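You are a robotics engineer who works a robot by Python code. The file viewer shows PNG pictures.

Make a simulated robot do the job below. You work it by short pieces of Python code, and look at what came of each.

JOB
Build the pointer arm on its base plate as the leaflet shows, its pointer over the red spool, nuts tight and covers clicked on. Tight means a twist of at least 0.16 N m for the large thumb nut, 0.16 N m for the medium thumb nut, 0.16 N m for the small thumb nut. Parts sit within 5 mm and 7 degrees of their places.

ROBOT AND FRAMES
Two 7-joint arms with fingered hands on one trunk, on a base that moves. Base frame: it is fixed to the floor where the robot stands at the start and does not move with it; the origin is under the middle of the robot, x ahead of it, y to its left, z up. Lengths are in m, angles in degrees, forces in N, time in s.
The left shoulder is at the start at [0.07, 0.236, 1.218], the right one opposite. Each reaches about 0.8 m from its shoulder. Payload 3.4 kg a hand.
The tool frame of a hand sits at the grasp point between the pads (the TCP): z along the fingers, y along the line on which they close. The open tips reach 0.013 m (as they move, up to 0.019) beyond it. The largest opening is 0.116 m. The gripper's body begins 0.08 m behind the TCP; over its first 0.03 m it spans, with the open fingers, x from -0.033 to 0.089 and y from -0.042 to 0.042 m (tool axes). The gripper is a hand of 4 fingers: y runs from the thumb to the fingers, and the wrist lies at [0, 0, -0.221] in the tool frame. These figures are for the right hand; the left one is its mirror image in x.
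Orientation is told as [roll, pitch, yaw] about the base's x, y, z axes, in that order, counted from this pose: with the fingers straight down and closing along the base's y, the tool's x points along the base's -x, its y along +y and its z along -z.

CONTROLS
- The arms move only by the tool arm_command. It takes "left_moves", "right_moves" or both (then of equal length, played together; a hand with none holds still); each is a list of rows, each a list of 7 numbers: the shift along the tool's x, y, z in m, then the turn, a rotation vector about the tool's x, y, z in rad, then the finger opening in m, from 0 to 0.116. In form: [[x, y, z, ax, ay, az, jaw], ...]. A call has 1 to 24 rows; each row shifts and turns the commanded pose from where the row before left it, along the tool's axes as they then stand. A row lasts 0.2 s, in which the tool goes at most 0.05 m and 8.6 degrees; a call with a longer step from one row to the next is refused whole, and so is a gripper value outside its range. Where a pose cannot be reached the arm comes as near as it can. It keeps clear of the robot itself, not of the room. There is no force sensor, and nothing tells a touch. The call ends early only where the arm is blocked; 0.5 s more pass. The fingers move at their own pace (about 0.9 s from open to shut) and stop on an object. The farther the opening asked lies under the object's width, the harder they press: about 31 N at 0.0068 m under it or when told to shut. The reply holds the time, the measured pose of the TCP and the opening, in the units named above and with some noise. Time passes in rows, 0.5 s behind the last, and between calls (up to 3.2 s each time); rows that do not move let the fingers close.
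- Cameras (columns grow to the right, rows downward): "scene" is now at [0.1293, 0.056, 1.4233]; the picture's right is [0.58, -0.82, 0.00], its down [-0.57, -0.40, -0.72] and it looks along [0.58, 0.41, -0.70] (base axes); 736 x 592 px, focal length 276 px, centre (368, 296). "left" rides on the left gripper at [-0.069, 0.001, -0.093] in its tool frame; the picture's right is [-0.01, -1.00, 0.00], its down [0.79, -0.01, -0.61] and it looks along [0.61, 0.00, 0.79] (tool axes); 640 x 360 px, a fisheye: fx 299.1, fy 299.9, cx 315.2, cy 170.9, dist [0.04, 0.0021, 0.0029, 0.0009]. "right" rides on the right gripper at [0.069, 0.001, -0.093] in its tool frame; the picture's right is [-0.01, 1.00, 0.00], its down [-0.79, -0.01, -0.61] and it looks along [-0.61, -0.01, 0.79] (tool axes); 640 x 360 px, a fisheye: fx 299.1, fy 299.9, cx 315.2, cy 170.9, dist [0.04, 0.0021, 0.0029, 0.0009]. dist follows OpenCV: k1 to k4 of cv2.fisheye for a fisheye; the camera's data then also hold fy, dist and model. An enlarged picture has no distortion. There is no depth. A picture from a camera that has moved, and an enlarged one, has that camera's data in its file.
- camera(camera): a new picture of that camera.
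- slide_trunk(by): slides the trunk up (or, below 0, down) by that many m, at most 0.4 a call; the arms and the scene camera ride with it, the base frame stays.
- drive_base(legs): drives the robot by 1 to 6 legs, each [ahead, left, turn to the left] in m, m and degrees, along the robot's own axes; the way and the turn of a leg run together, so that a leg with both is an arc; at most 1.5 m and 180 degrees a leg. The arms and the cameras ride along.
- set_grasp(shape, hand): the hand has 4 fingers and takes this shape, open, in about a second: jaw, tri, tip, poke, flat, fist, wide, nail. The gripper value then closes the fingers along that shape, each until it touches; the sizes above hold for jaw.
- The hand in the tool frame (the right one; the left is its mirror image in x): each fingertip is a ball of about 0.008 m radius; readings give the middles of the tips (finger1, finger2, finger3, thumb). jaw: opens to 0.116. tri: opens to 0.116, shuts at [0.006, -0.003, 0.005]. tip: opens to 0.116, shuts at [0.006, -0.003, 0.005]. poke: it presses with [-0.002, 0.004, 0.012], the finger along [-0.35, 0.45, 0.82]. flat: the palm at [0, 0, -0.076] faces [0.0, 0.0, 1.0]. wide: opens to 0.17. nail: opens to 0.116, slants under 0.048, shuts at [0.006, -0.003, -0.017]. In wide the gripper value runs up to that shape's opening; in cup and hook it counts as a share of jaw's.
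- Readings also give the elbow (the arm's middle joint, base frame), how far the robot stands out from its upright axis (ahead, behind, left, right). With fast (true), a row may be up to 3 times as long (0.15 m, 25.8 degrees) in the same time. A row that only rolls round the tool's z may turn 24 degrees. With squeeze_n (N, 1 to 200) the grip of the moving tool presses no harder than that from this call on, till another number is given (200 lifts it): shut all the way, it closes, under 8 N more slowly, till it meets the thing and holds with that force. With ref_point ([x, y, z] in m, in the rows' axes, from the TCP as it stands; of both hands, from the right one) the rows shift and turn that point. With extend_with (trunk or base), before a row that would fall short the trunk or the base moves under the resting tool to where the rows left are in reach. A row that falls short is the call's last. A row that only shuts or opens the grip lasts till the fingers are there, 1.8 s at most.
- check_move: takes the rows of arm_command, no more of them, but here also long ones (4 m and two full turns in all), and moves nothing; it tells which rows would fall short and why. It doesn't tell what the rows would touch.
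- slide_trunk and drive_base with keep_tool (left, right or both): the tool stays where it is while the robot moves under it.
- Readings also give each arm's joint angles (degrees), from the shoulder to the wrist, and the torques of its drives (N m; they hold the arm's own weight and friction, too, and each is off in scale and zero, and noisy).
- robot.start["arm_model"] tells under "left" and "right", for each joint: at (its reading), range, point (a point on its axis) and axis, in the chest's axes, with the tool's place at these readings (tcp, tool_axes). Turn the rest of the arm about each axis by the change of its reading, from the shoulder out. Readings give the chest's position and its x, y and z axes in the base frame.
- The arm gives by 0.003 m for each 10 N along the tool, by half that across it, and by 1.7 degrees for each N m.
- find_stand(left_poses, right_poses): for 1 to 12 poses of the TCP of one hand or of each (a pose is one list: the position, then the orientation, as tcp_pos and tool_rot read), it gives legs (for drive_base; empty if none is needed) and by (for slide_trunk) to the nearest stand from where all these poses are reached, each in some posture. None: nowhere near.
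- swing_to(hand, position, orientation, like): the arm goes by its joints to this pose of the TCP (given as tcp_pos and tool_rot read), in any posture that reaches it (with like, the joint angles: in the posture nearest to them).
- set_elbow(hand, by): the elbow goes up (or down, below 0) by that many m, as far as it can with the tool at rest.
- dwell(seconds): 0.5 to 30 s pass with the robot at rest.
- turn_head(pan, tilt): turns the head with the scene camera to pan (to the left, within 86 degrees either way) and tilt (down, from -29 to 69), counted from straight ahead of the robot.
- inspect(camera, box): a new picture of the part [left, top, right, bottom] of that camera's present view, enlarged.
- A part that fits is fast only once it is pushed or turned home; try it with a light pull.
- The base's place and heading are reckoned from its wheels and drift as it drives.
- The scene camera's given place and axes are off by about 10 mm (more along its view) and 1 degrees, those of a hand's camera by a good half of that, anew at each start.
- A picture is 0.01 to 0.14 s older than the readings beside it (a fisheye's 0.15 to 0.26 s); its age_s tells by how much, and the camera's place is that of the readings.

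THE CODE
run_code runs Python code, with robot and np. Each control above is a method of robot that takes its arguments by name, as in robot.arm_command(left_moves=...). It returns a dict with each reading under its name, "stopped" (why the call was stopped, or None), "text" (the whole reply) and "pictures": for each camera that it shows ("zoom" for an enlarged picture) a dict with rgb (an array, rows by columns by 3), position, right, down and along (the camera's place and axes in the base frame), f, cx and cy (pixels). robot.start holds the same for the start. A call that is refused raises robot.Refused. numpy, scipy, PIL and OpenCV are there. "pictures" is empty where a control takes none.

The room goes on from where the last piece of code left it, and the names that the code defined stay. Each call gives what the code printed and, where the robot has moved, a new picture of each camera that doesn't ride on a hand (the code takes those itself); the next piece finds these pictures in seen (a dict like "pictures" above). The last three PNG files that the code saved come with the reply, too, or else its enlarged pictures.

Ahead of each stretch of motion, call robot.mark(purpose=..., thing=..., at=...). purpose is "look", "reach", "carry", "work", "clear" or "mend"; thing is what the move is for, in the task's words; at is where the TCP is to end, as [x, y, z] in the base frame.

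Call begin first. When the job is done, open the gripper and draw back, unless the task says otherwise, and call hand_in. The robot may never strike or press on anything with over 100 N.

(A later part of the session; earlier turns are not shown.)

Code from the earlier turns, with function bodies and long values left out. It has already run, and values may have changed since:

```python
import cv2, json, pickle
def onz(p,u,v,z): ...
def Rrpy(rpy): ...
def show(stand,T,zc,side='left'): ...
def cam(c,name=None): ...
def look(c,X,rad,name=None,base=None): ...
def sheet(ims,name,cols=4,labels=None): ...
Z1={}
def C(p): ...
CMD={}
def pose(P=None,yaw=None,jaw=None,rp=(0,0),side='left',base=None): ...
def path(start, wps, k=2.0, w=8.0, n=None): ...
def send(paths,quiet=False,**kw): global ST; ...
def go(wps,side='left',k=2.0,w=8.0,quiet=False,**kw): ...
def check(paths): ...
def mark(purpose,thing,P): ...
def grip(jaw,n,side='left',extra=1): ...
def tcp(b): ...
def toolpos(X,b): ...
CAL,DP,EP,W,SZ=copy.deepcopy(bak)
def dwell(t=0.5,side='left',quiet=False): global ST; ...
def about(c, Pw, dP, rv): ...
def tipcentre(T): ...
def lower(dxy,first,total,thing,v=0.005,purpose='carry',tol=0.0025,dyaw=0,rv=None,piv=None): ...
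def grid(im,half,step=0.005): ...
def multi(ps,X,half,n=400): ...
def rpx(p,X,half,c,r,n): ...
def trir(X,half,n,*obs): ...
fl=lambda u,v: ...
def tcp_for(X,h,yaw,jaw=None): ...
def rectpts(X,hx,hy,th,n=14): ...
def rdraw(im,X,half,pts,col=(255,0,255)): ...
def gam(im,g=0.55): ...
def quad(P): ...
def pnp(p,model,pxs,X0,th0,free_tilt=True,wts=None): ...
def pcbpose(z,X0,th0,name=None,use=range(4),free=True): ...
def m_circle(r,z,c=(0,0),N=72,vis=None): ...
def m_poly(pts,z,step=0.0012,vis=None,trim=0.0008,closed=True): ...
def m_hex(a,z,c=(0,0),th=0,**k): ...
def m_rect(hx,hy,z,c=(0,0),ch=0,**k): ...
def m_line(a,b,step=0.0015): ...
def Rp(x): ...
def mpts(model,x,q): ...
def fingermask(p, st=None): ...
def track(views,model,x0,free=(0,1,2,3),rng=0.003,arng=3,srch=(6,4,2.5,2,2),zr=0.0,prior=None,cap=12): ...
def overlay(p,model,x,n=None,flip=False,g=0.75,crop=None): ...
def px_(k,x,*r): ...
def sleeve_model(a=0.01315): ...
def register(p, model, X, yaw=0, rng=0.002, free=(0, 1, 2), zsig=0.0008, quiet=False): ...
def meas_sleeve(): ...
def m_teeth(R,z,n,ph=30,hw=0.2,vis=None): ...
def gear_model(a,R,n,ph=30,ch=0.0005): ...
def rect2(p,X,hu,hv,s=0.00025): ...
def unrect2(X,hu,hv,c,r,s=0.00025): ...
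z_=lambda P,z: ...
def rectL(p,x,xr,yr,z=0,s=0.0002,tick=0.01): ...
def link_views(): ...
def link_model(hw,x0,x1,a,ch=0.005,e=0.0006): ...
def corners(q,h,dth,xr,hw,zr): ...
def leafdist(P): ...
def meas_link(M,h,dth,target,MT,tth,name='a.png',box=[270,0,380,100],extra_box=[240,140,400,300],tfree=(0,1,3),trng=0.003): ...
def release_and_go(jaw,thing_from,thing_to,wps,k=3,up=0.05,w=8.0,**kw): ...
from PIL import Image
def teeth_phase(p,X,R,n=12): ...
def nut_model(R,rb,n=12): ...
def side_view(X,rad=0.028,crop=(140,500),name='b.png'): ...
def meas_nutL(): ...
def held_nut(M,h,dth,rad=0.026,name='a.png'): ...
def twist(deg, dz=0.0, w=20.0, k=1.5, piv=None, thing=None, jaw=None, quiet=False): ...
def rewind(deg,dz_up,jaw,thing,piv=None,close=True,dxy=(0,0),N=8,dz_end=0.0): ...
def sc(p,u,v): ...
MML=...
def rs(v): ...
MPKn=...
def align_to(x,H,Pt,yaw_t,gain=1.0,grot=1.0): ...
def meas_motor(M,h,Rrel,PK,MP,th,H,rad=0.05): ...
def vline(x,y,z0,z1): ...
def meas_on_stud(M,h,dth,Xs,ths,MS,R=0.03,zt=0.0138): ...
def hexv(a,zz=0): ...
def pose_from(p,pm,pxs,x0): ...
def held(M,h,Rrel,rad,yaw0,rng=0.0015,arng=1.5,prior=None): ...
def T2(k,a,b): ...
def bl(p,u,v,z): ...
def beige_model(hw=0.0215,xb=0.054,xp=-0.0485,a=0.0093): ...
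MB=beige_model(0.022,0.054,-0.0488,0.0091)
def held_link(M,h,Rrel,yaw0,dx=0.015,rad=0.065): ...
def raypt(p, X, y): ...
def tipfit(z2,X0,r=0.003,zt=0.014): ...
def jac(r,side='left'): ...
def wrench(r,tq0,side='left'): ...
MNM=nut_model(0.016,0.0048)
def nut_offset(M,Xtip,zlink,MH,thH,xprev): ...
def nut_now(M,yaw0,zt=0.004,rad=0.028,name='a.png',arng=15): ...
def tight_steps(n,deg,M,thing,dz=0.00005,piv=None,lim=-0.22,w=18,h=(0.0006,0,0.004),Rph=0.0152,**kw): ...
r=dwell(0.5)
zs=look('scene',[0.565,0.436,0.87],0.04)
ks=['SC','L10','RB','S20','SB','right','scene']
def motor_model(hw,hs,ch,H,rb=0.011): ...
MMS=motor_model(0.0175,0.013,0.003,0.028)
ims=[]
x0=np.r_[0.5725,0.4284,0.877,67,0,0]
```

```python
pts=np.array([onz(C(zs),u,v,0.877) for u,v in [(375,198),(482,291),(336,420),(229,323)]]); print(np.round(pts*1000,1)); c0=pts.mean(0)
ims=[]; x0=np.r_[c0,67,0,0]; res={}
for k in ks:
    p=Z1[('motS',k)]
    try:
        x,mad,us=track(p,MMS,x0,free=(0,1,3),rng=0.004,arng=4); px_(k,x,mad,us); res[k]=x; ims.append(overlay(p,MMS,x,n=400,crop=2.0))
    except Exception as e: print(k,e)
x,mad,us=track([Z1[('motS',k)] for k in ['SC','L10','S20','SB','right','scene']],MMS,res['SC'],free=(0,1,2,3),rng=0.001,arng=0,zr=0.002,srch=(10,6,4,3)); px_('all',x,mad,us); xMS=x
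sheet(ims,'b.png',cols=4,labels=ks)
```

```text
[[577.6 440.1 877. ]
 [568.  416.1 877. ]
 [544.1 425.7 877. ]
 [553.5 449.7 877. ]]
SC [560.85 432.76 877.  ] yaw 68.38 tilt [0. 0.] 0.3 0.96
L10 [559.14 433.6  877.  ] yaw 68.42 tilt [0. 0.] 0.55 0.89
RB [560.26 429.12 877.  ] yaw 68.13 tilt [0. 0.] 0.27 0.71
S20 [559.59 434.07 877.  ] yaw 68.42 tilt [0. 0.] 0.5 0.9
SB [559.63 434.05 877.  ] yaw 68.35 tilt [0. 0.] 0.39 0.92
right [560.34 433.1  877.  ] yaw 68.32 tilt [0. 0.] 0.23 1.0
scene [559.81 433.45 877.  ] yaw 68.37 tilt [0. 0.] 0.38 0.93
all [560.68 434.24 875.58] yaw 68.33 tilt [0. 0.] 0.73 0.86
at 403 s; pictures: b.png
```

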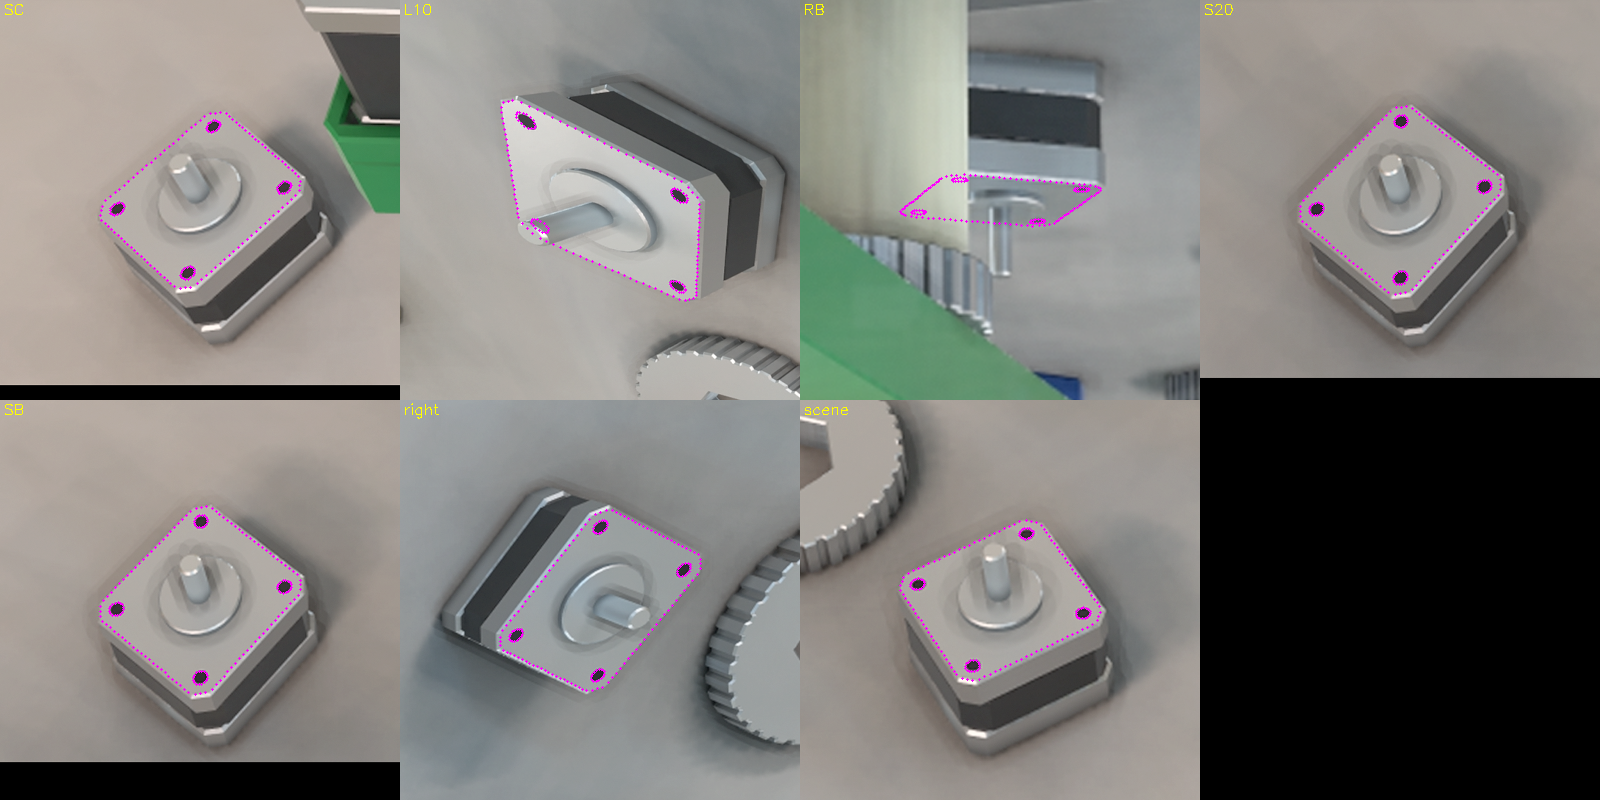

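```python
MMS2=MMS+[m_rect(0.0175,0.0175,-0.0255,ch=0.003,vis='out')]
for Hh in (0.024,0.026,0.028):
    Mx=MMS+[m_rect(0.0175,0.0175,-Hh+0.0005,ch=0.003,vis='out')]
    x,mad,us=track(Z1[('motS','right')],Mx,res['right'],free=(0,1,3),rng=0,arng=0); print(Hh,mad,us)
W['motS']=np.r_[xMS[:2],0.8753]
hM=np.array([0.0196,0,-0.0015])  # motor top centre in tool: far pair, ball centres 6 mm below top
qg=tcp_for(W['motS'],hM,-291.65,0.047); print(qg)
qh=qg.copy(); qh[2]+=0.035
c=CMD['left'].copy(); op=c.copy(); op[6]=0.013
w1=pose(c[:3]+[0,0,0.018],c[5],0.016); w2=pose([0.618,0.19,1.05],c[5]-3,0.03); w3=pose([0.612,0.33,1.055],-275,0.047); w4=pose([0.585,0.455,1.04],-291.65,0.047); w5=qh.copy(); w5[2]=0.98; w5[:2]+=[0.003,0.005]
wps=[(w1,0.012),(w2,0.03),(w3,0.045),(w4,0.045),(w5,0.035),(qh,0.025)]
P=path(op,wps,3,8); print(len(P)); check({'left':np.vstack([P,qg])})
show((0.1906,0.102,-21.1),{'g':(qg[:3],qg[5]),'p':([0.669,0.203,1.01],-317)},1.223)
Image.fromarray(overlay(Z1[('motS','right')],MMS2,res['right'],n=700,crop=1.5)).save('a.png')
```

```text
0.024 0.2718723524387603 0.9393939393939394
0.026 0.2993748602357829 0.9949494949494949
0.028 0.27929798036945586 0.9494949494949495
[   0.5679    0.4525    0.8738    0.        0.     -291.65      0.047 ]
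17
check 18 rows: left hand would fall short: row 12 (row 12: joint 7 at its end (1 is at the shoulder); short by 0.016 m and 1.0 degrees; another posture of the arm reaches the last pose; with extend_with the robot looks for a place from which the rows are in reach)
left fingertips at the last pose, as now bent (base frame): [[0.567, 0.47, 0.871], [0.561, 0.431, 0.874], [0.567, 0.429, 0.872], [0.578, 0.469, 0.874]]
   g 30 0.307 [ 47 117 -87 128 -98  50  13] [-0.    0.49  0.07]
   p 29 0.344 [ 107   68 -107  119  -85   86   23] [0.19 0.48 0.03]
at 403 s; pictures: scene, a.png
```

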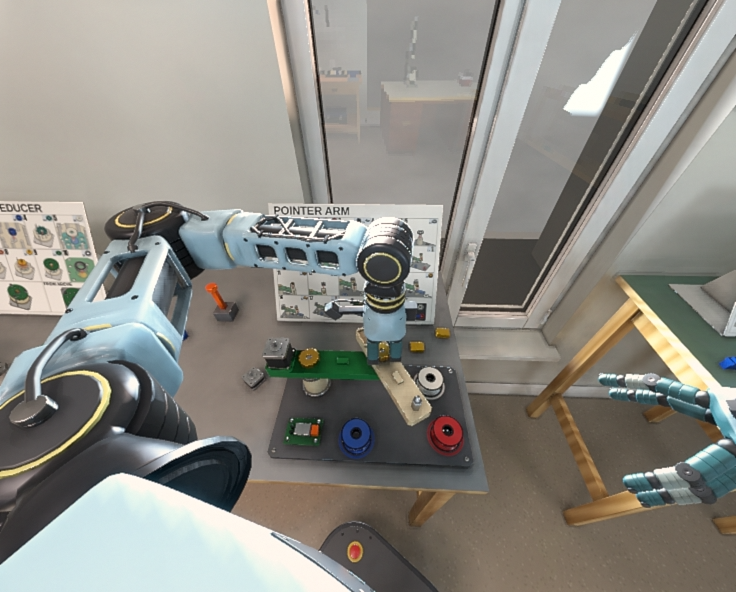

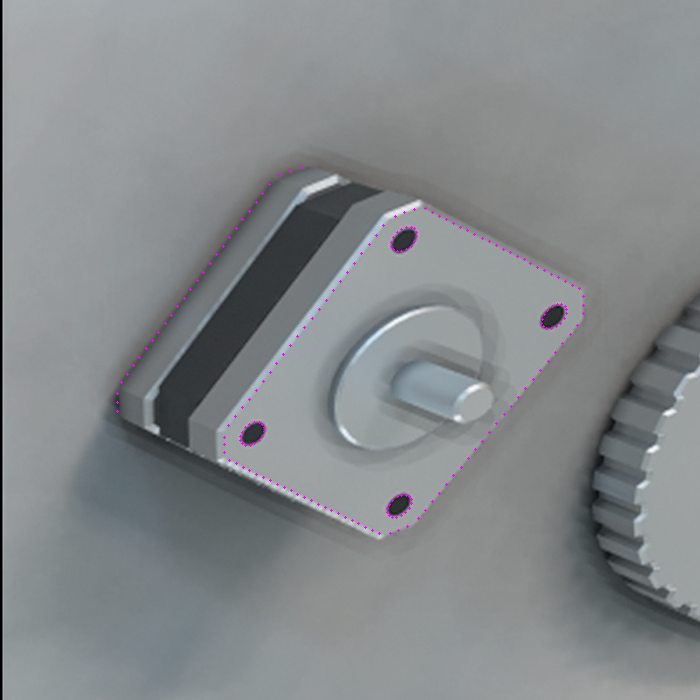

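```python
for yw4,yw5 in ((-272,-283),):
    w3=pose([0.612,0.33,1.055],-265,0.047); w4=pose([0.590,0.455,1.04],yw4,0.047); w5=qh.copy(); w5[2]=0.98; w5[:2]+=[0.008,0.005]; w5[5]=yw5
    wps=[(w1,0.012),(w2,0.03),(w3,0.045),(w4,0.045),(w5,0.035),(qh,0.025)]
    P=path(op,wps,3,8); check({'left':np.vstack([P,qg])})
    for dy in (2,4,6,8):
        q2=qg.copy(); q2[5]-=dy; print(dy,end=' '); check({'left':np.vstack([P,qg,q2])})
```

```text
check 18 rows: every row is in reach
left fingertips at the last pose, as now bent (base frame): [[0.567, 0.47, 0.871], [0.562, 0.431, 0.874], [0.567, 0.429, 0.872], [0.578, 0.468, 0.874]]
2 check 19 rows: every row is in reach
left fingertips at the last pose, as now bent (base frame): [[0.568, 0.47, 0.871], [0.561, 0.431, 0.874], [0.567, 0.429, 0.872], [0.579, 0.468, 0.874]]
4 check 19 rows: every row is in reach
left fingertips at the last pose, as now bent (base frame): [[0.568, 0.47, 0.871], [0.561, 0.431, 0.874], [0.566, 0.429, 0.872], [0.58, 0.468, 0.874]]
6 check 19 rows: every row is in reach
left fingertips at the last pose, as now bent (base frame): [[0.569, 0.47, 0.871], [0.56, 0.432, 0.874], [0.565, 0.429, 0.872], [0.58, 0.467, 0.874]]
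8 check 19 rows: left hand would fall short: row 19 (row 19: joint 7 at its end (1 is at the shoulder); short by 0.0 m and 3.0 degrees; another posture of the arm reaches the last pose; with extend_with the robot looks for a place from which the rows are in reach)
left fingertips at the last pose, as now bent (base frame): [[0.57, 0.47, 0.871], [0.559, 0.432, 0.874], [0.565, 0.429, 0.872], [0.581, 0.467, 0.874]]
at 403 s; pictures: scene
```

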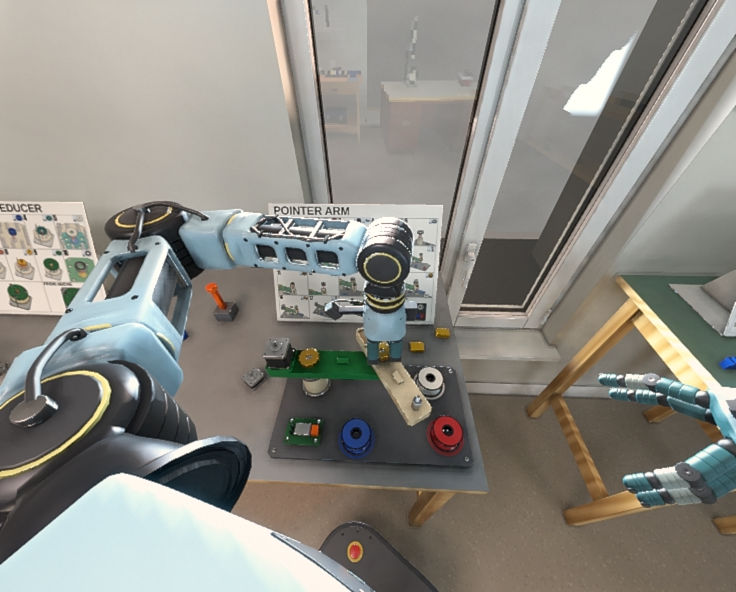

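```python
r=release_and_go(0.013,'medium thumb nut','small motor',wps,k=3,squeeze_n=12)
r=dwell(0.5); tq0=r['left_joint torques']
p=cam('left','a.png'); m=tcp(p); print('off',np.round((CMD['left']-m)[:3]*1000,1))
z=look('left',W['motS'],0.035)
x,mad,us=track(z,MMS,np.r_[W['motS'],68.35],free=(0,1,2,3),rng=0.003,arng=1,prior=[0.003,0.003,0.001,2,1,1]); px_('motor',x,mad,us); print('in tool',toolpos(x[:3],z)*1000,x[3]-m[5]); xm=x
Image.fromarray(overlay(z,MMS,x)).save('b.png')
s=side_view(np.r_[0.60,0.14,0.985],0.09,(0,640),'c.png')
```

```text
t 408.3 left at [569.4 452.  908.5] [   0.     0.2 -291.6] err [ 1.5 -0.4 -0.3] [0.   0.2  0.01] open 46.5 q [  82  124 -103  132   80  -72 -172] tq [-0.31, 1.43, 4.16, 0.44, -0.18, 0.0, -0.03] chest z 1.2168
dwell t 408.8 err [ 1.5 -0.3 -0.8] [0.   0.2  0.01] open 46.5 tq [0.22, 1.81, 4.57, 0.81, -0.04, -0.05, -0.03] chest [0.1905, 0.1009, 1.2168]
off [-2.3  0.4  0.6]
motor [561.78 434.87 875.83] yaw 68.32 tilt [0. 0.] 0.27 1.0
in tool [18.9768  1.5233 32.4588] 360.00228555330364
at 409 s; pictures: scene, a.png, b.png, c.png
```

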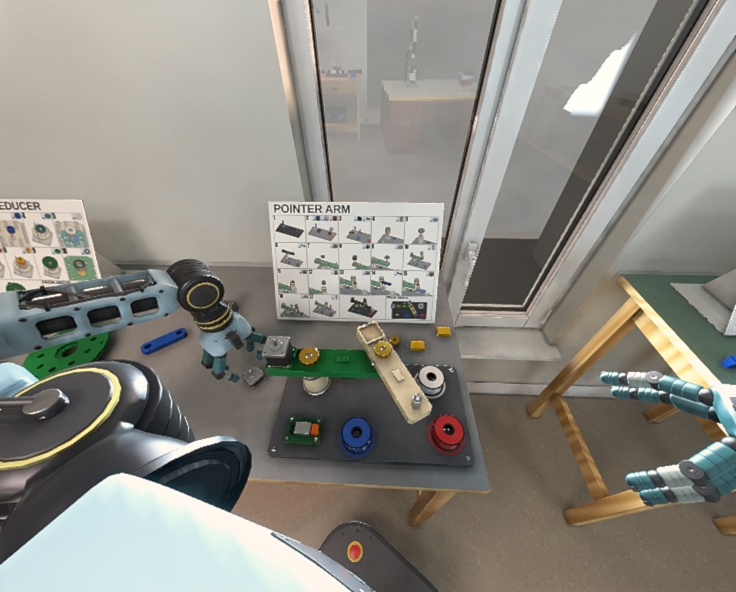

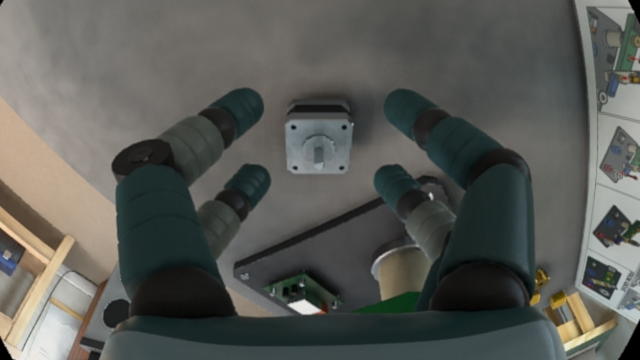

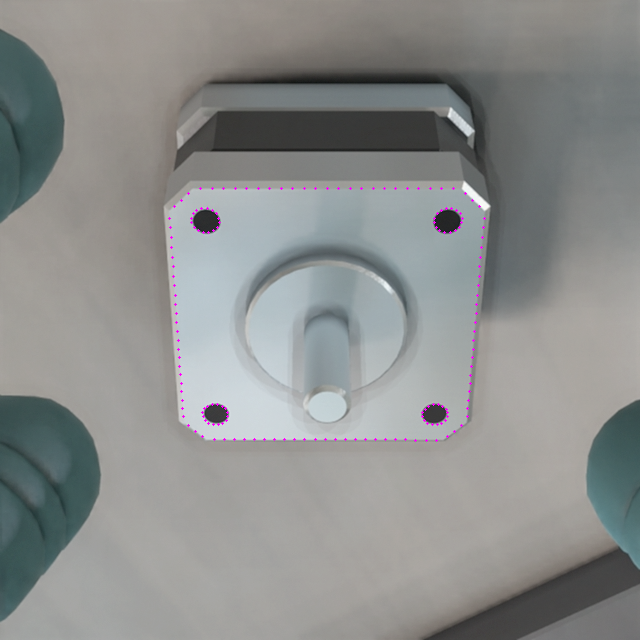

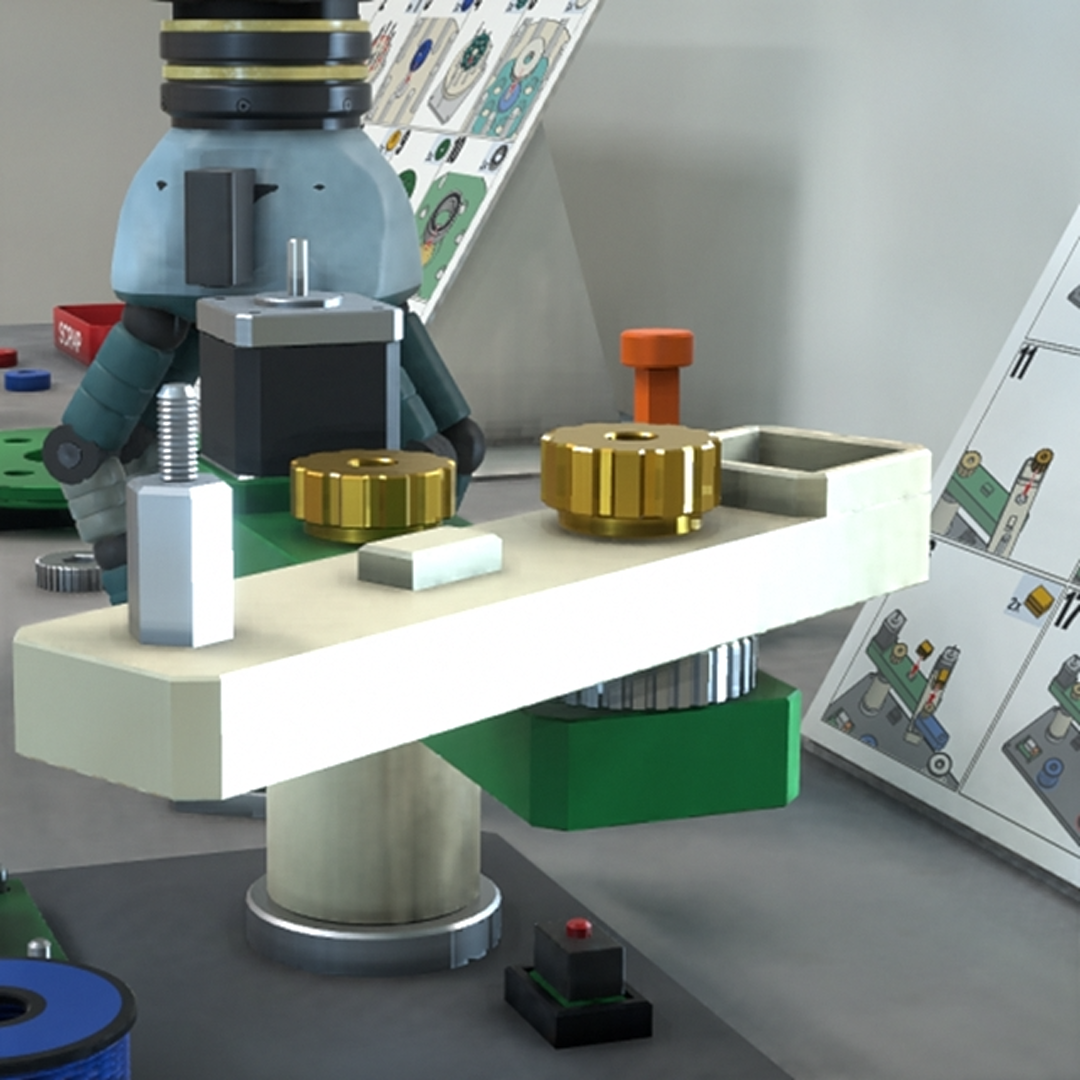

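```python
h=toolpos(xm[:3],z); d=Rrpy(m[3:6])@(h-np.array([0.0196,0.00015,-0.001])); q=CMD['left'].copy(); q[:3]+=d; q1=q.copy(); q1[2]+=0.02
mark('reach','small motor',q)
P=path(CMD['left'],[(q1,0.012),(q,0.010)],k=1.5); check({'left':P})
r=send({'left':P}); 
z=look('left',W['motS'],0.035); x,mad,us=track(z,MMS,xm,free=(0,1,2,3),rng=0.002,arng=1,prior=[0.003,0.003,0.001,2,1,1]); px_('motor',x,mad,us); print('in tool',toolpos(x[:3],z)*1000)
Image.fromarray(overlay(z,MMS,x)).save('b.png'); print(r['left_fingertips'])
```

```text
check 5 rows: every row is in reach
left fingertips at the last pose, as now bent (base frame): [[0.546, 0.479, 0.87], [0.531, 0.444, 0.87], [0.59, 0.42, 0.871], [0.604, 0.454, 0.87]]
t 410.9 left at [568.6 450.7 875.2] [   0.     0.2 -291.6] err [ 1.8 -2.8 -0.1] [0.   0.2  0.01] open 46.5 q [  79  121 -108  130   76  -65 -170] tq [0.31, 1.99, 4.65, 1.01, -0.09, -0.13, -0.02] chest z 1.2168
motor [561.71 432.22 875.8 ] yaw 68.37 tilt [0. 0.] 0.15 0.98
in tool [18.9647 -0.7528 -0.5823]
[[-0.0184, 0.0309, 0.0057], [0.0188, 0.0318, 0.005], [0.0187, -0.0315, 0.0051], [-0.0176, -0.0317, 0.0052]]
at 411 s; pictures: scene, b.png
```

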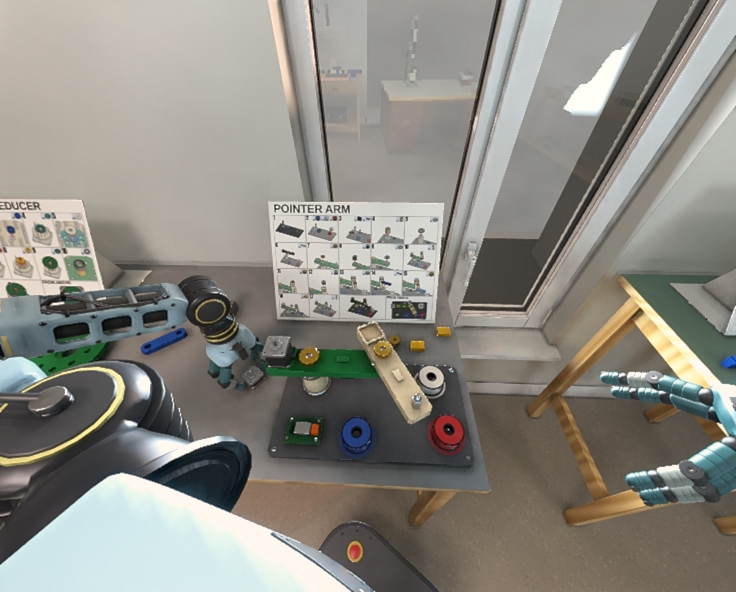

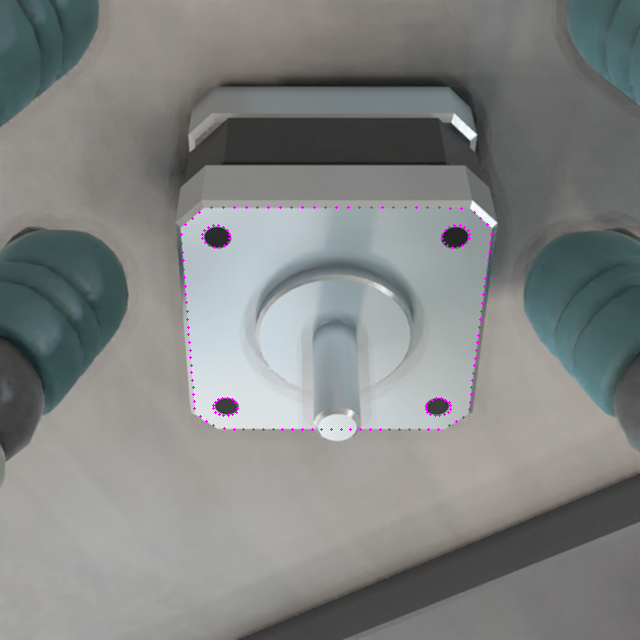

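```python
r=grip(0.029,15); print(r['left_fingertips'])
def beige_pose(x0,show='c.png',hand=None):
    zs=look('scene',x0[:3]+Rp(x0)@[0.02,0,0],0.10); sv=look('right',x0[:3]+Rp(x0)@[0.02,0,0],0.085)
    a,mad,us=track(zs,MB,x0,free=(0,1,3),rng=0.003,arng=1.5); px_('scene',a,mad,us)
    Mx=MB+[m_line([-0.068,0.022,-0.0175],[0.12,0.022,-0.0175]),vline(-0.0678,0.022,-0.017,0.007),vline(0.122,0.022,-0.017,-0.001)][:1]
    b,mad,us=track(sv,Mx,a,free=(0,2),rng=0,arng=0,srch=(10,6,4,2.5,2)); px_('side',b,mad,us)
    sheet([overlay(zs,MB,a),overlay(sv,Mx,b,flip=True)],show,cols=2); return a,b
xb0=np.r_[0.6185,0.1555,0.982,-138,0,0]
a,b=beige_pose(xb0)
hM=np.array([0.0193,0,-0.0006])
x,z=held(MMS,hM,Rrpy(m[3:6]).T@Rp(np.r_[0,0,0,68.35,0,0]),0.035,68.35); Image.fromarray(overlay(z,MMS,x)).save('b.png')
```

```text
t 412.1 left at [568.7 450.4 875.4] [   0.     0.2 -291.6] err [ 1.9 -3.1  0.1] [0.   0.2  0.01] open 28.6 q [  79  121 -108  130   76  -65 -170] tq [0.58, 2.71, 4.74, 1.07, 0.02, -0.19, -0.1] chest z 1.2168
[[-0.0188, 0.0183, 0.0034], [0.019, 0.0242, 0.005], [0.0198, -0.0242, 0.0053], [-0.0177, -0.0198, 0.0043]]
scene [621.01 156.79 982.  ] yaw -137.58 tilt [0. 0.] 0.5 0.92
side [620.64 156.79 983.06] yaw -137.58 tilt [0. 0.] 0.81 0.87
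held [561.48 432.96 875.64] yaw 68.35 tilt [-0.02  0.01] 0.2 0.86
in tool [18.0946 -0.0828 -0.204 ] 359.98508647429003
at 412 s; pictures: scene, c.png, b.png
```

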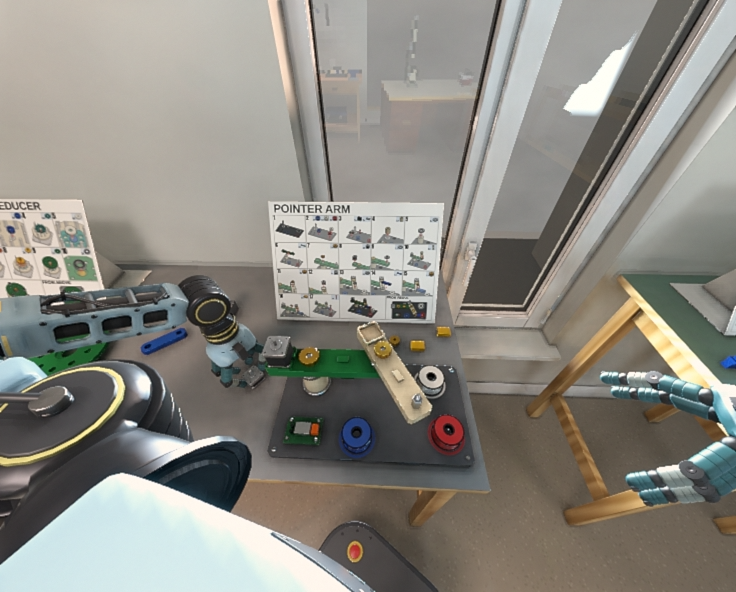

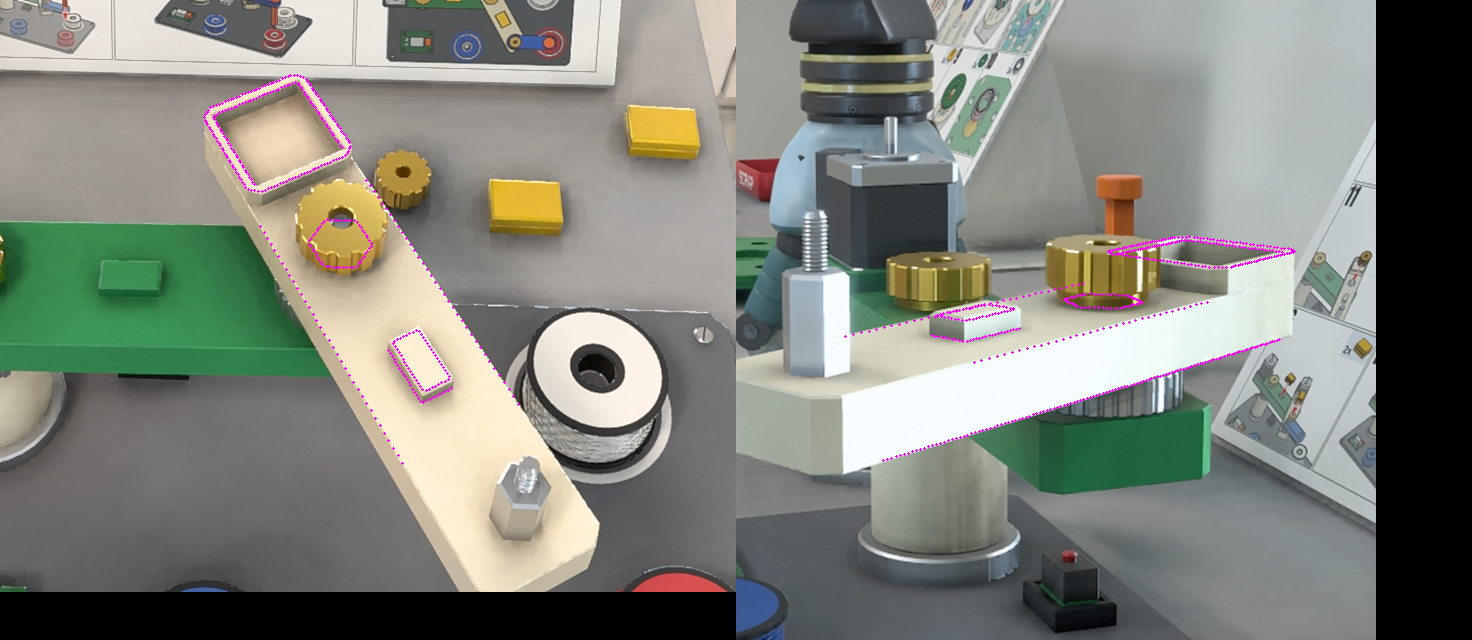

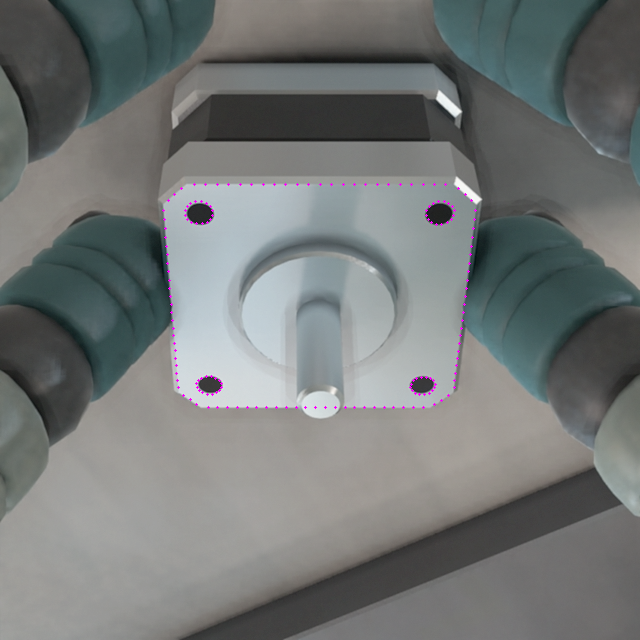

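```python
xB=b.copy(); hM=toolpos(x[:3],z); RrelM=Rrpy(m[3:6]).T@Rp(np.r_[0,0,0,68.35,0,0])
PKs=xB[:3]+Rp(xB)@[-0.0488,0,0]; print(PKs)
yawP=xB[3]-180; qh=tcp_for(PKs+[0,0,0.026+0.018],hM,yawP)
c=CMD['left'].copy()
w1=pose(c[:3]+[0.002,0.001,0.016],c[5]); w2=pose([0.612,0.457,0.96],-290); w3=pose([0.668,0.39,1.035],-296); w4=pose([0.676,0.25,1.05],-312); 
wps=[(w1,0.008),(w2,0.03),(w3,0.04),(w4,0.04),(qh,0.02)]
P=path(c,wps,3,8); check({'left':P}); print(np.round(P[:,:3]*1000))
```

```text
[0.6567 0.1897 0.9831]
check 17 rows: every row is in reach
left fingertips at the last pose, as now bent (base frame): [[0.67, 0.224, 1.025], [0.638, 0.203, 1.024], [0.669, 0.167, 1.024], [0.694, 0.195, 1.025]]
[[ 567.  454.  877.]
 [ 567.  454.  881.]
 [ 571.  454.  890.]
 [ 579.  455.  906.]
 [ 592.  456.  928.]
 [ 608.  451.  953.]
 [ 626.  438.  978.]
 [ 645.  417. 1004.]
 [ 659.  390. 1023.]
 [ 668.  357. 1036.]
 [ 672.  320. 1043.]
 [ 674.  283. 1046.]
 [ 674.  252. 1045.]
 [ 673.  229. 1039.]
 [ 671.  214. 1033.]
 [ 670.  205. 1028.]
 [ 670.  202. 1027.]]
at 412 s; pictures: scene
```

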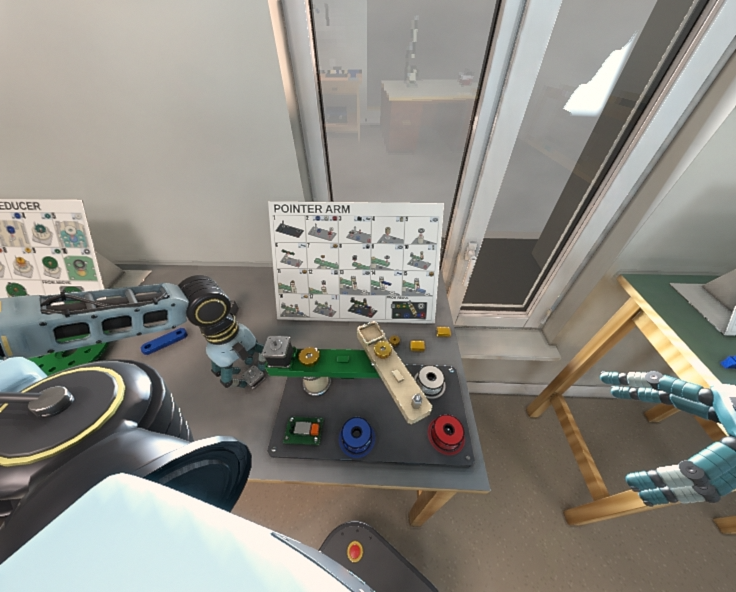

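```python
mark('carry','small motor',qh); r=send({'left':P}); r=dwell(0.5); tq0=r['left_joint torques']; print(r['left_fingertips'])
p=cam('left','a.png'); m=tcp(p); print('off',np.round((CMD['left']-m)[:3]*1000,1))
x,z=held(MMS,hM,RrelM,0.05,42.4); Image.fromarray(overlay(z,MMS,x)).save('b.png')
s=side_view(PKs+[0,0,0.02],0.04,(0,640),'c.png')
```

```text
t 416.2 left at [ 673.3  200.3 1027.6] [  -0.4    0.4 -317.7] err [ 3.3 -1.7  0.7] [-0.4   0.4  -0.16] open 29.2 q [  80   68  -73  120   90  -98 -156] tq [8.89, 1.75, 6.07, 0.48, 0.01, 0.02, -0.1] chest z 1.2218
dwell t 416.7 err [ 3.2 -1.7  0.7] [-0.4   0.5  -0.16] open 29.2 tq [9.29, 1.96, 5.75, 0.12, 0.01, -0.04, -0.09] chest [0.1938, 0.099, 1.2218]
[[-0.0183, 0.0225, 0.0055], [0.0191, 0.0234, 0.0051], [0.0178, -0.0226, 0.005], [-0.0183, -0.0212, 0.0034]]
off [-1.5  2.9 -0.1]
held [ 658.1   187.21 1026.29] yaw 42.27 tilt [-1.03  0.28] 0.23 0.84
in tool [17.9122  0.2177  0.7992] 360.02922315750834
at 417 s; pictures: scene, a.png, b.png, c.png
```

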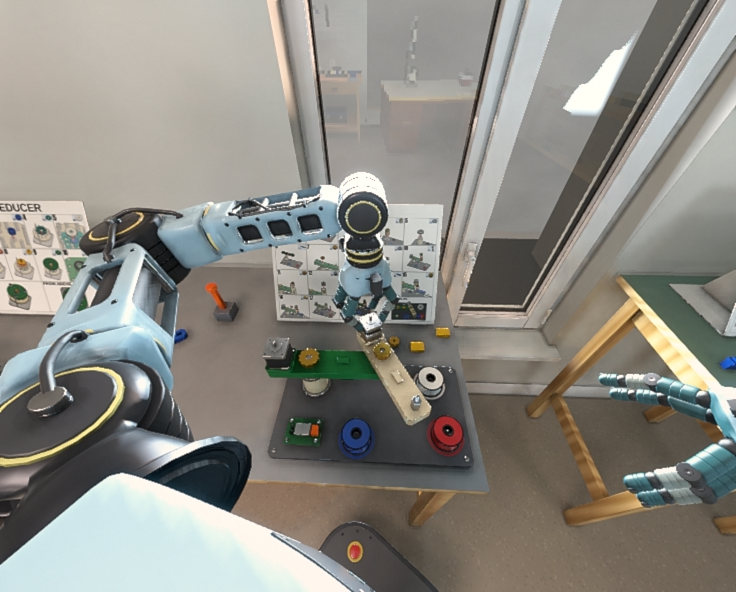

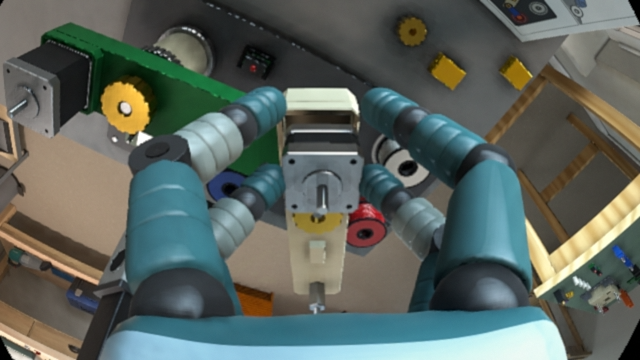

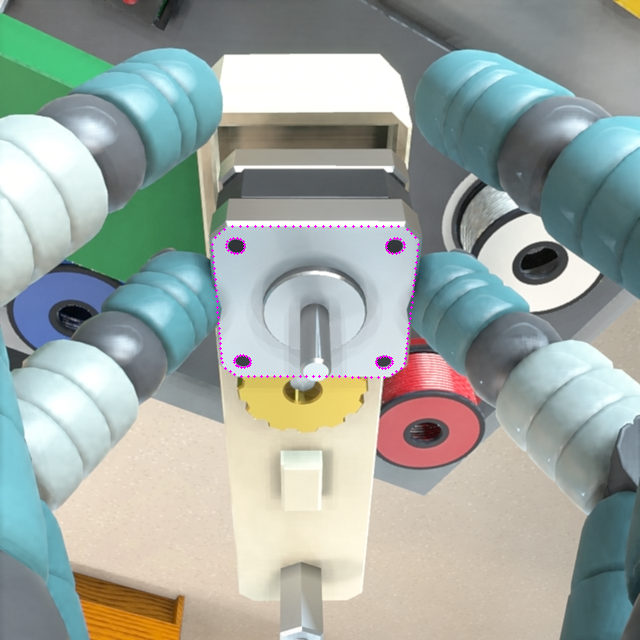

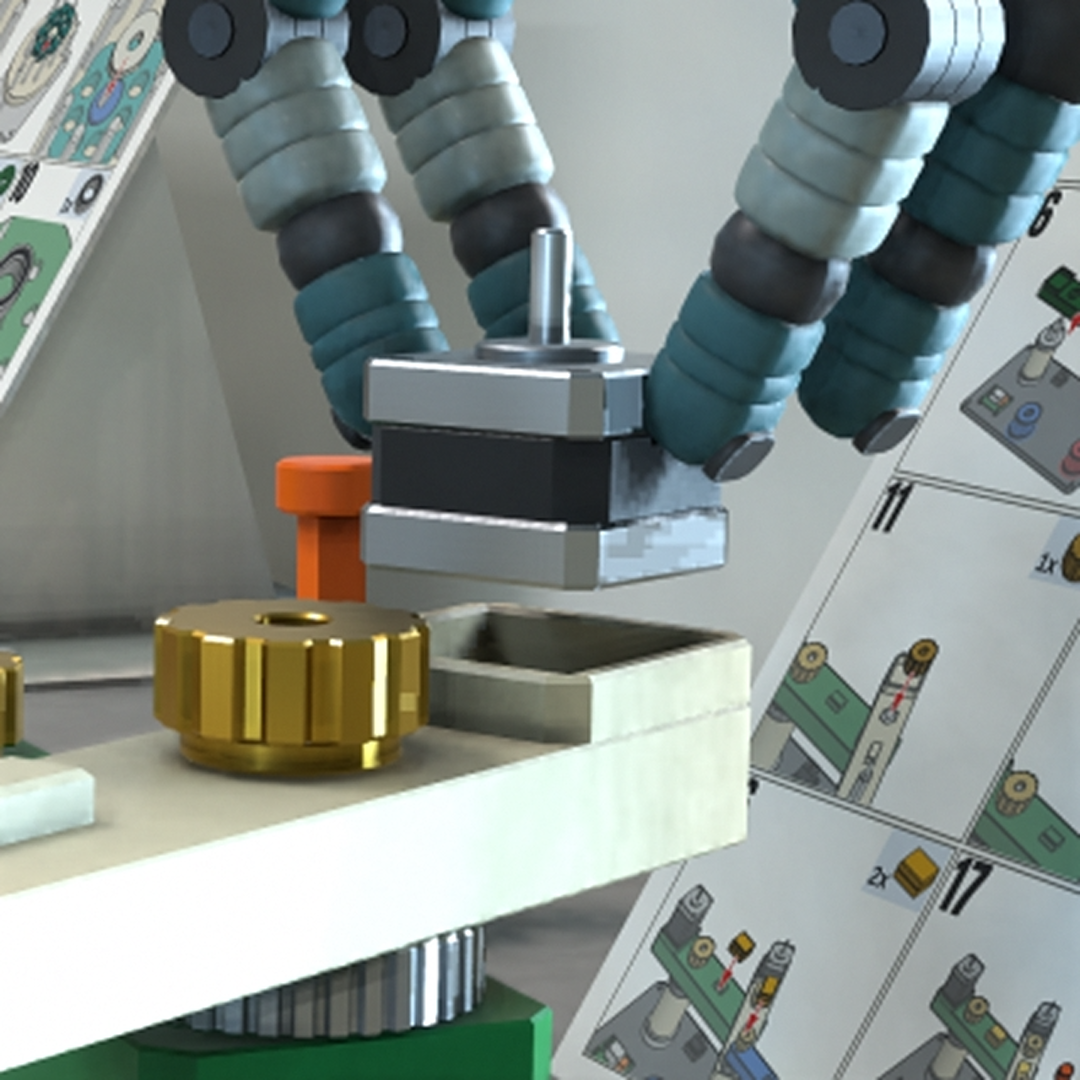

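```python
MPKh=[m_line([-0.0673,-0.015,0.008],[-0.0673,0.015,0.008]),m_line([-0.0708,-0.017,-0.0176],[-0.0708,0.017,-0.0176])]+[m_line([-0.064,s*y_,zz],[-0.054,s*y_,zz],0.001) for s in (-1,1) for y_,zz in ((0.0186,0.008),(0.022,0.0074))]+[m_line([0.02,s*0.022,-0.0005],[0.12,s*0.022,-0.0005],0.003) for s in (-1,1)]+[MB[4]]+[vline(-0.0678,s*0.022,-0.017,0.007) for s in (-1,1)]
def mot_side(hw=0.0175,ch=0.003,H=0.026):
    M=[m_rect(hw,hw,zz,ch=ch,vis='out') for zz in (-0.0005,-0.0078,-H+0.0004)]+[m_rect(hw,hw,-H+0.0074,ch=ch,vis='out')]
    return M
def vls(pts,z0,z1): return [vline(a,b,z0,z1) for a,b in pts]
def relmeas(show=True):
    global xP,xMh
    xMh,z=held(MMS,hM,RrelM,0.05,42.4)
    xP,mad,us=track(z,MPKh,xB,free=(0,1,2,3),rng=0.002,arng=0.5,prior=[0.003,0.003,0.0005,1,1,1]); px_('link hand',xP,mad,us)
    pk=lambda x:x[:3]+Rp(x)@[-0.0488,0,0]; bt=lambda x:x[:3]+Rp(x)@[0,0,-0.026]
    print('hand: pocket-bottom',np.round((pk(xP)-bt(xMh))*1000,2),'yaw',xP[3]+180-xMh[3])
    s=look('right',PKs+[0,0,0.02],0.04)
    # motor yaw 42: corner nearest to the camera is (-,-)
    c_=0.0145;h_=0.0175; cs=[(-h_,c_),(-h_,-c_),(-c_,-h_),(c_,-h_),(h_,-c_)]
    Ms=mot_side()+vls(cs,-0.0255,-0.019)+vls(cs[:3],-0.0075,-0.001)
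    a,mad,us=track(s,Ms,xMh,free=(0,2,4,5),rng=0.002,arng=0,zr=0,srch=(10,6,4,2.5,2),prior=[0.003,0.003,0.003,1,0.3,0.3]); px_('motor side',a,mad,us)
    Mp=[m_line([-0.066,0.022,0.0074],[-0.031,0.022,0.0074]),m_line([-0.0708,-0.018,0.0078],[-0.0708,0.018,0.0078]),m_line([-0.0268,-0.002,0.0074],[-0.0268,0.018,0.0074]),m_line([-0.0268,0.002,0.],[-0.0268,0.018,0.]),m_line([-0.068,0.022,-0.0175],[0.0,0.022,-0.0175]),vline(-0.0708,0.019,-0.017,0.007),vline(-0.0298,0.022,0,0.007)]
    b,mad,us=track(s,Mp,xP,free=(0,2),rng=0.002,arng=0,srch=(10,6,4,2.5,2)); px_('link side',b,mad,us)
    v=pk(b)-C(s)['position']; v[2]=0; v/=np.linalg.norm(v); l=np.array([v[1],-v[0],0]); print('side: pocket right of motor by %.2f along'%((pk(b)-bt(a))@l*1000),np.round(l,2),'dz %.1f'%((pk(b)-bt(a))[2]*1000),' hand says %.2f'%((pk(xP)-bt(xMh))@l*1000))
    if show:
        sheet([overlay(dict(z,rgb=overlay(z,MMS,xMh,g=1)),MPKh,xP,g=1.3),overlay(dict(s,rgb=overlay(s,Ms,a,g=1)),Mp,b,flip=True)],'a.png',cols=2)
    return pk(xP)-bt(xMh),a,b
d,a,b=relmeas()
zs=look('scene',PKs+[0,0,0.02],0.045)
a2,mad,us=track(zs,MMS+mot_side(),xMh,free=(0,1),rng=0.003,arng=0); px_('motor scene',a2,mad,us)
b2,mad,us=track(zs,MB[:2]+[m_line([-0.0268,-0.018,0.0074],[-0.0268,0.018,0.0074]),m_line([-0.0308,-0.016,0.008],[-0.0308,0.016,0.008]),m_line([-0.031,-0.022,0.0074],[-0.06,-0.022,0.0074]),m_line([-0.031,-0.0184,0.008],[-0.05,-0.0184,0.008])],xP,free=(0,1),rng=0.003,arng=0); px_('link scene',b2,mad,us)
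print('scene d',np.round((b2[:3]+Rp(b2)@[-0.0488,0,0]-(a2[:3]+Rp(a2)@[0,0,-0.026]))*1000,2))
Image.fromarray(overlay(dict(zs,rgb=overlay(zs,MMS+mot_side(),a2,g=1)),MB,b2,g=1)).save('b.png')
```

```text
held [ 658.1   187.22 1026.3 ] yaw 42.26 tilt [-1.05  0.29] 0.26 0.84
in tool [17.9037  0.2185  0.7945] 360.0203560038538
link hand [619.44 154.41 982.67] yaw -137.55 tilt [0. 0.] 0.29 0.76
hand: pocket-bottom [ -2.52   0.61 -17.63] yaw 0.18722195149077692
motor side [ 657.93  187.91 1026.33] yaw 42.26 tilt [-1.1   0.47] 0.19 0.79
link side [620.37 156.75 983.22] yaw -137.55 tilt [0. 0.] 0.46 0.96
side: pocket right of motor by -1.86 along [ 0.97 -0.24  0.  ] dz -17.1  hand says -2.59
motor scene [ 657.93  188.93 1026.3 ] yaw 42.26 tilt [-1.05  0.29] 0.64 0.82
link scene [620.55 155.95 982.67] yaw -137.55 tilt [0. 0.] 0.56 0.57
scene d [ -1.25   0.43 -17.63]
at 417 s; pictures: a.png, b.png
```

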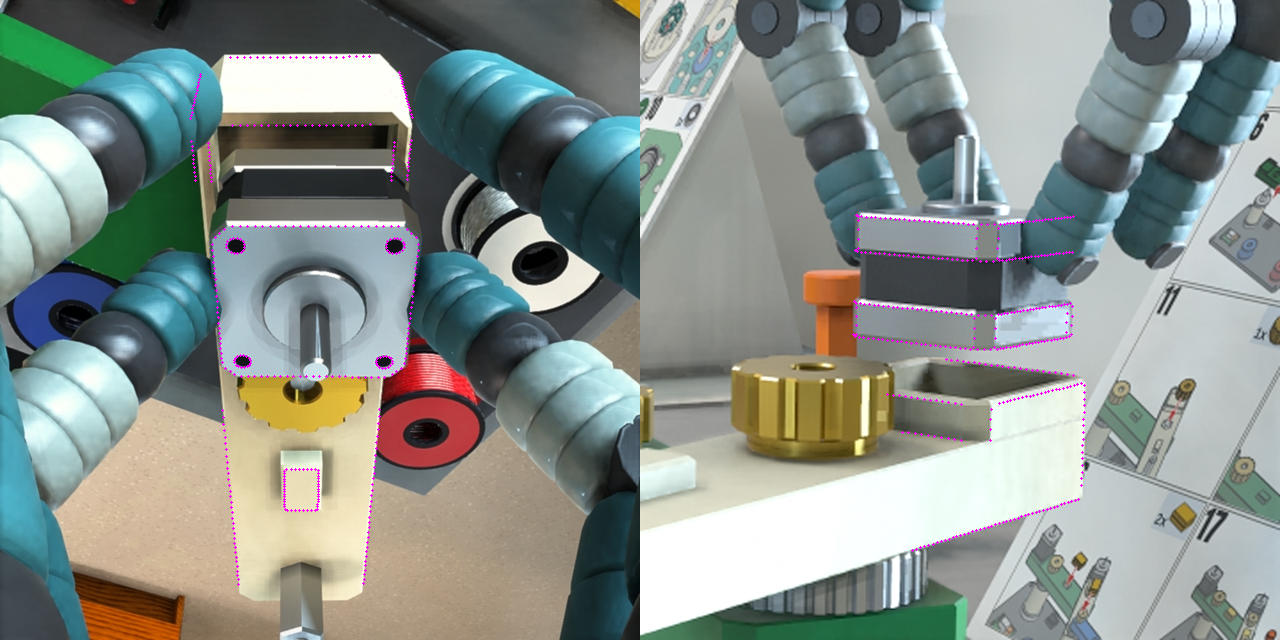

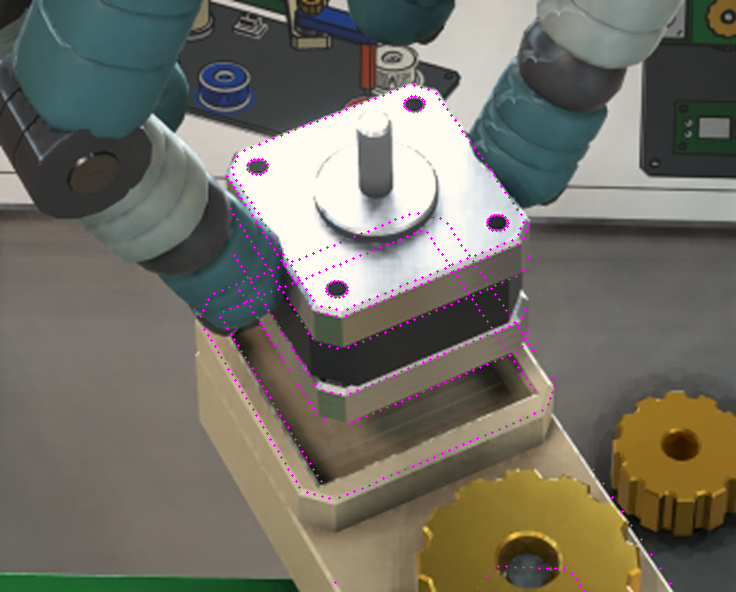

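```python
Pb=xMh[:3]+Rp(xMh)@[0,0,-0.026]; off=CMD['left'][:3]-m[:3]
q=about(CMD['left'],Pb+off,np.array([-0.0019,0.00065,-0.0068]),[1.0,-0.35,0.15]); mark('carry','small motor',q)
r=go([(q,0.004)],k=1.5); r=dwell(0.5); tq0=r['left_joint torques']
d,a,b=relmeas()
zs=look('scene',PKs+[0,0,0.02],0.045)
a2,mad,us=track(zs,MMS+mot_side(),xMh,free=(0,1),rng=0.003,arng=0); px_('motor scene',a2,mad,us)
MPs=[m_line([-0.0268,-0.018,0.0074],[-0.0268,0.018,0.0074]),m_line([-0.0268,-0.018,0.0],[-0.0268,0.018,0.0]),m_line([-0.031,-0.022,0.0074],[-0.06,-0.022,0.0074]),m_line([-0.068,-0.022,-0.0175],[-0.04,-0.022,-0.0175])]+MB[:2]
b2,mad,us=track(zs,MPs,xP,free=(0,1),rng=0.003,arng=0); px_('link scene',b2,mad,us)
print('scene d',np.round((b2[:3]+Rp(b2)@[-0.0488,0,0]-(a2[:3]+Rp(a2)@[0,0,-0.026]))*1000,2))
Image.fromarray(overlay(dict(zs,rgb=overlay(zs,MMS+mot_side(),a2,g=1)),MPs,b2,g=1)).save('b.png')
```

```text
t 417.8 left at [ 666.8  201.1 1021.8] [   0.2   -0.8 -317.8] err [-1.  -1.1  1.4] [-0.3   0.13 -0.41] open 29.6 q [  79   68  -74  121   89  -98 -155] tq [8.82, 2.08, 5.87, 0.19, -0.04, -0.05, -0.05] chest z 1.2218
dwell t 418.3 err [-1.  -1.   1.4] [-0.3   0.13 -0.41] open 29.0 tq [9.26, 1.68, 5.74, 0.27, -0.04, -0.02, -0.06] chest [0.1938, 0.099, 1.2218]
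held [ 655.31  190.12 1020.84] yaw 42.24 tilt [ 0.23 -0.05] 0.27 0.79
in tool [17.9385  0.1007  0.7973] 360.0257472586719
link hand [621.38 157.87 984.31] yaw -137.33 tilt [0. 0.] 0.47 0.74
hand: pocket-bottom [  1.93   0.72 -10.53] yaw 0.43289343088741106
motor side [ 653.82  187.96 1020.94] yaw 42.24 tilt [0.25 0.37] 0.57 0.75
link side [620.13 155.41 983.43] yaw -137.33 tilt [0. 0.] 0.44 0.89
side: pocket right of motor by 2.19 along [ 0.97 -0.24  0.  ] dz -11.5  hand says 1.70
motor scene [ 653.23  188.97 1020.84] yaw 42.24 tilt [ 0.23 -0.05] 0.69 0.82
link scene [619.45 155.77 984.31] yaw -137.33 tilt [0. 0.] 0.6 0.52
scene d [  2.08  -0.23 -10.53]
at 418 s; pictures: scene, a.png, b.png
```

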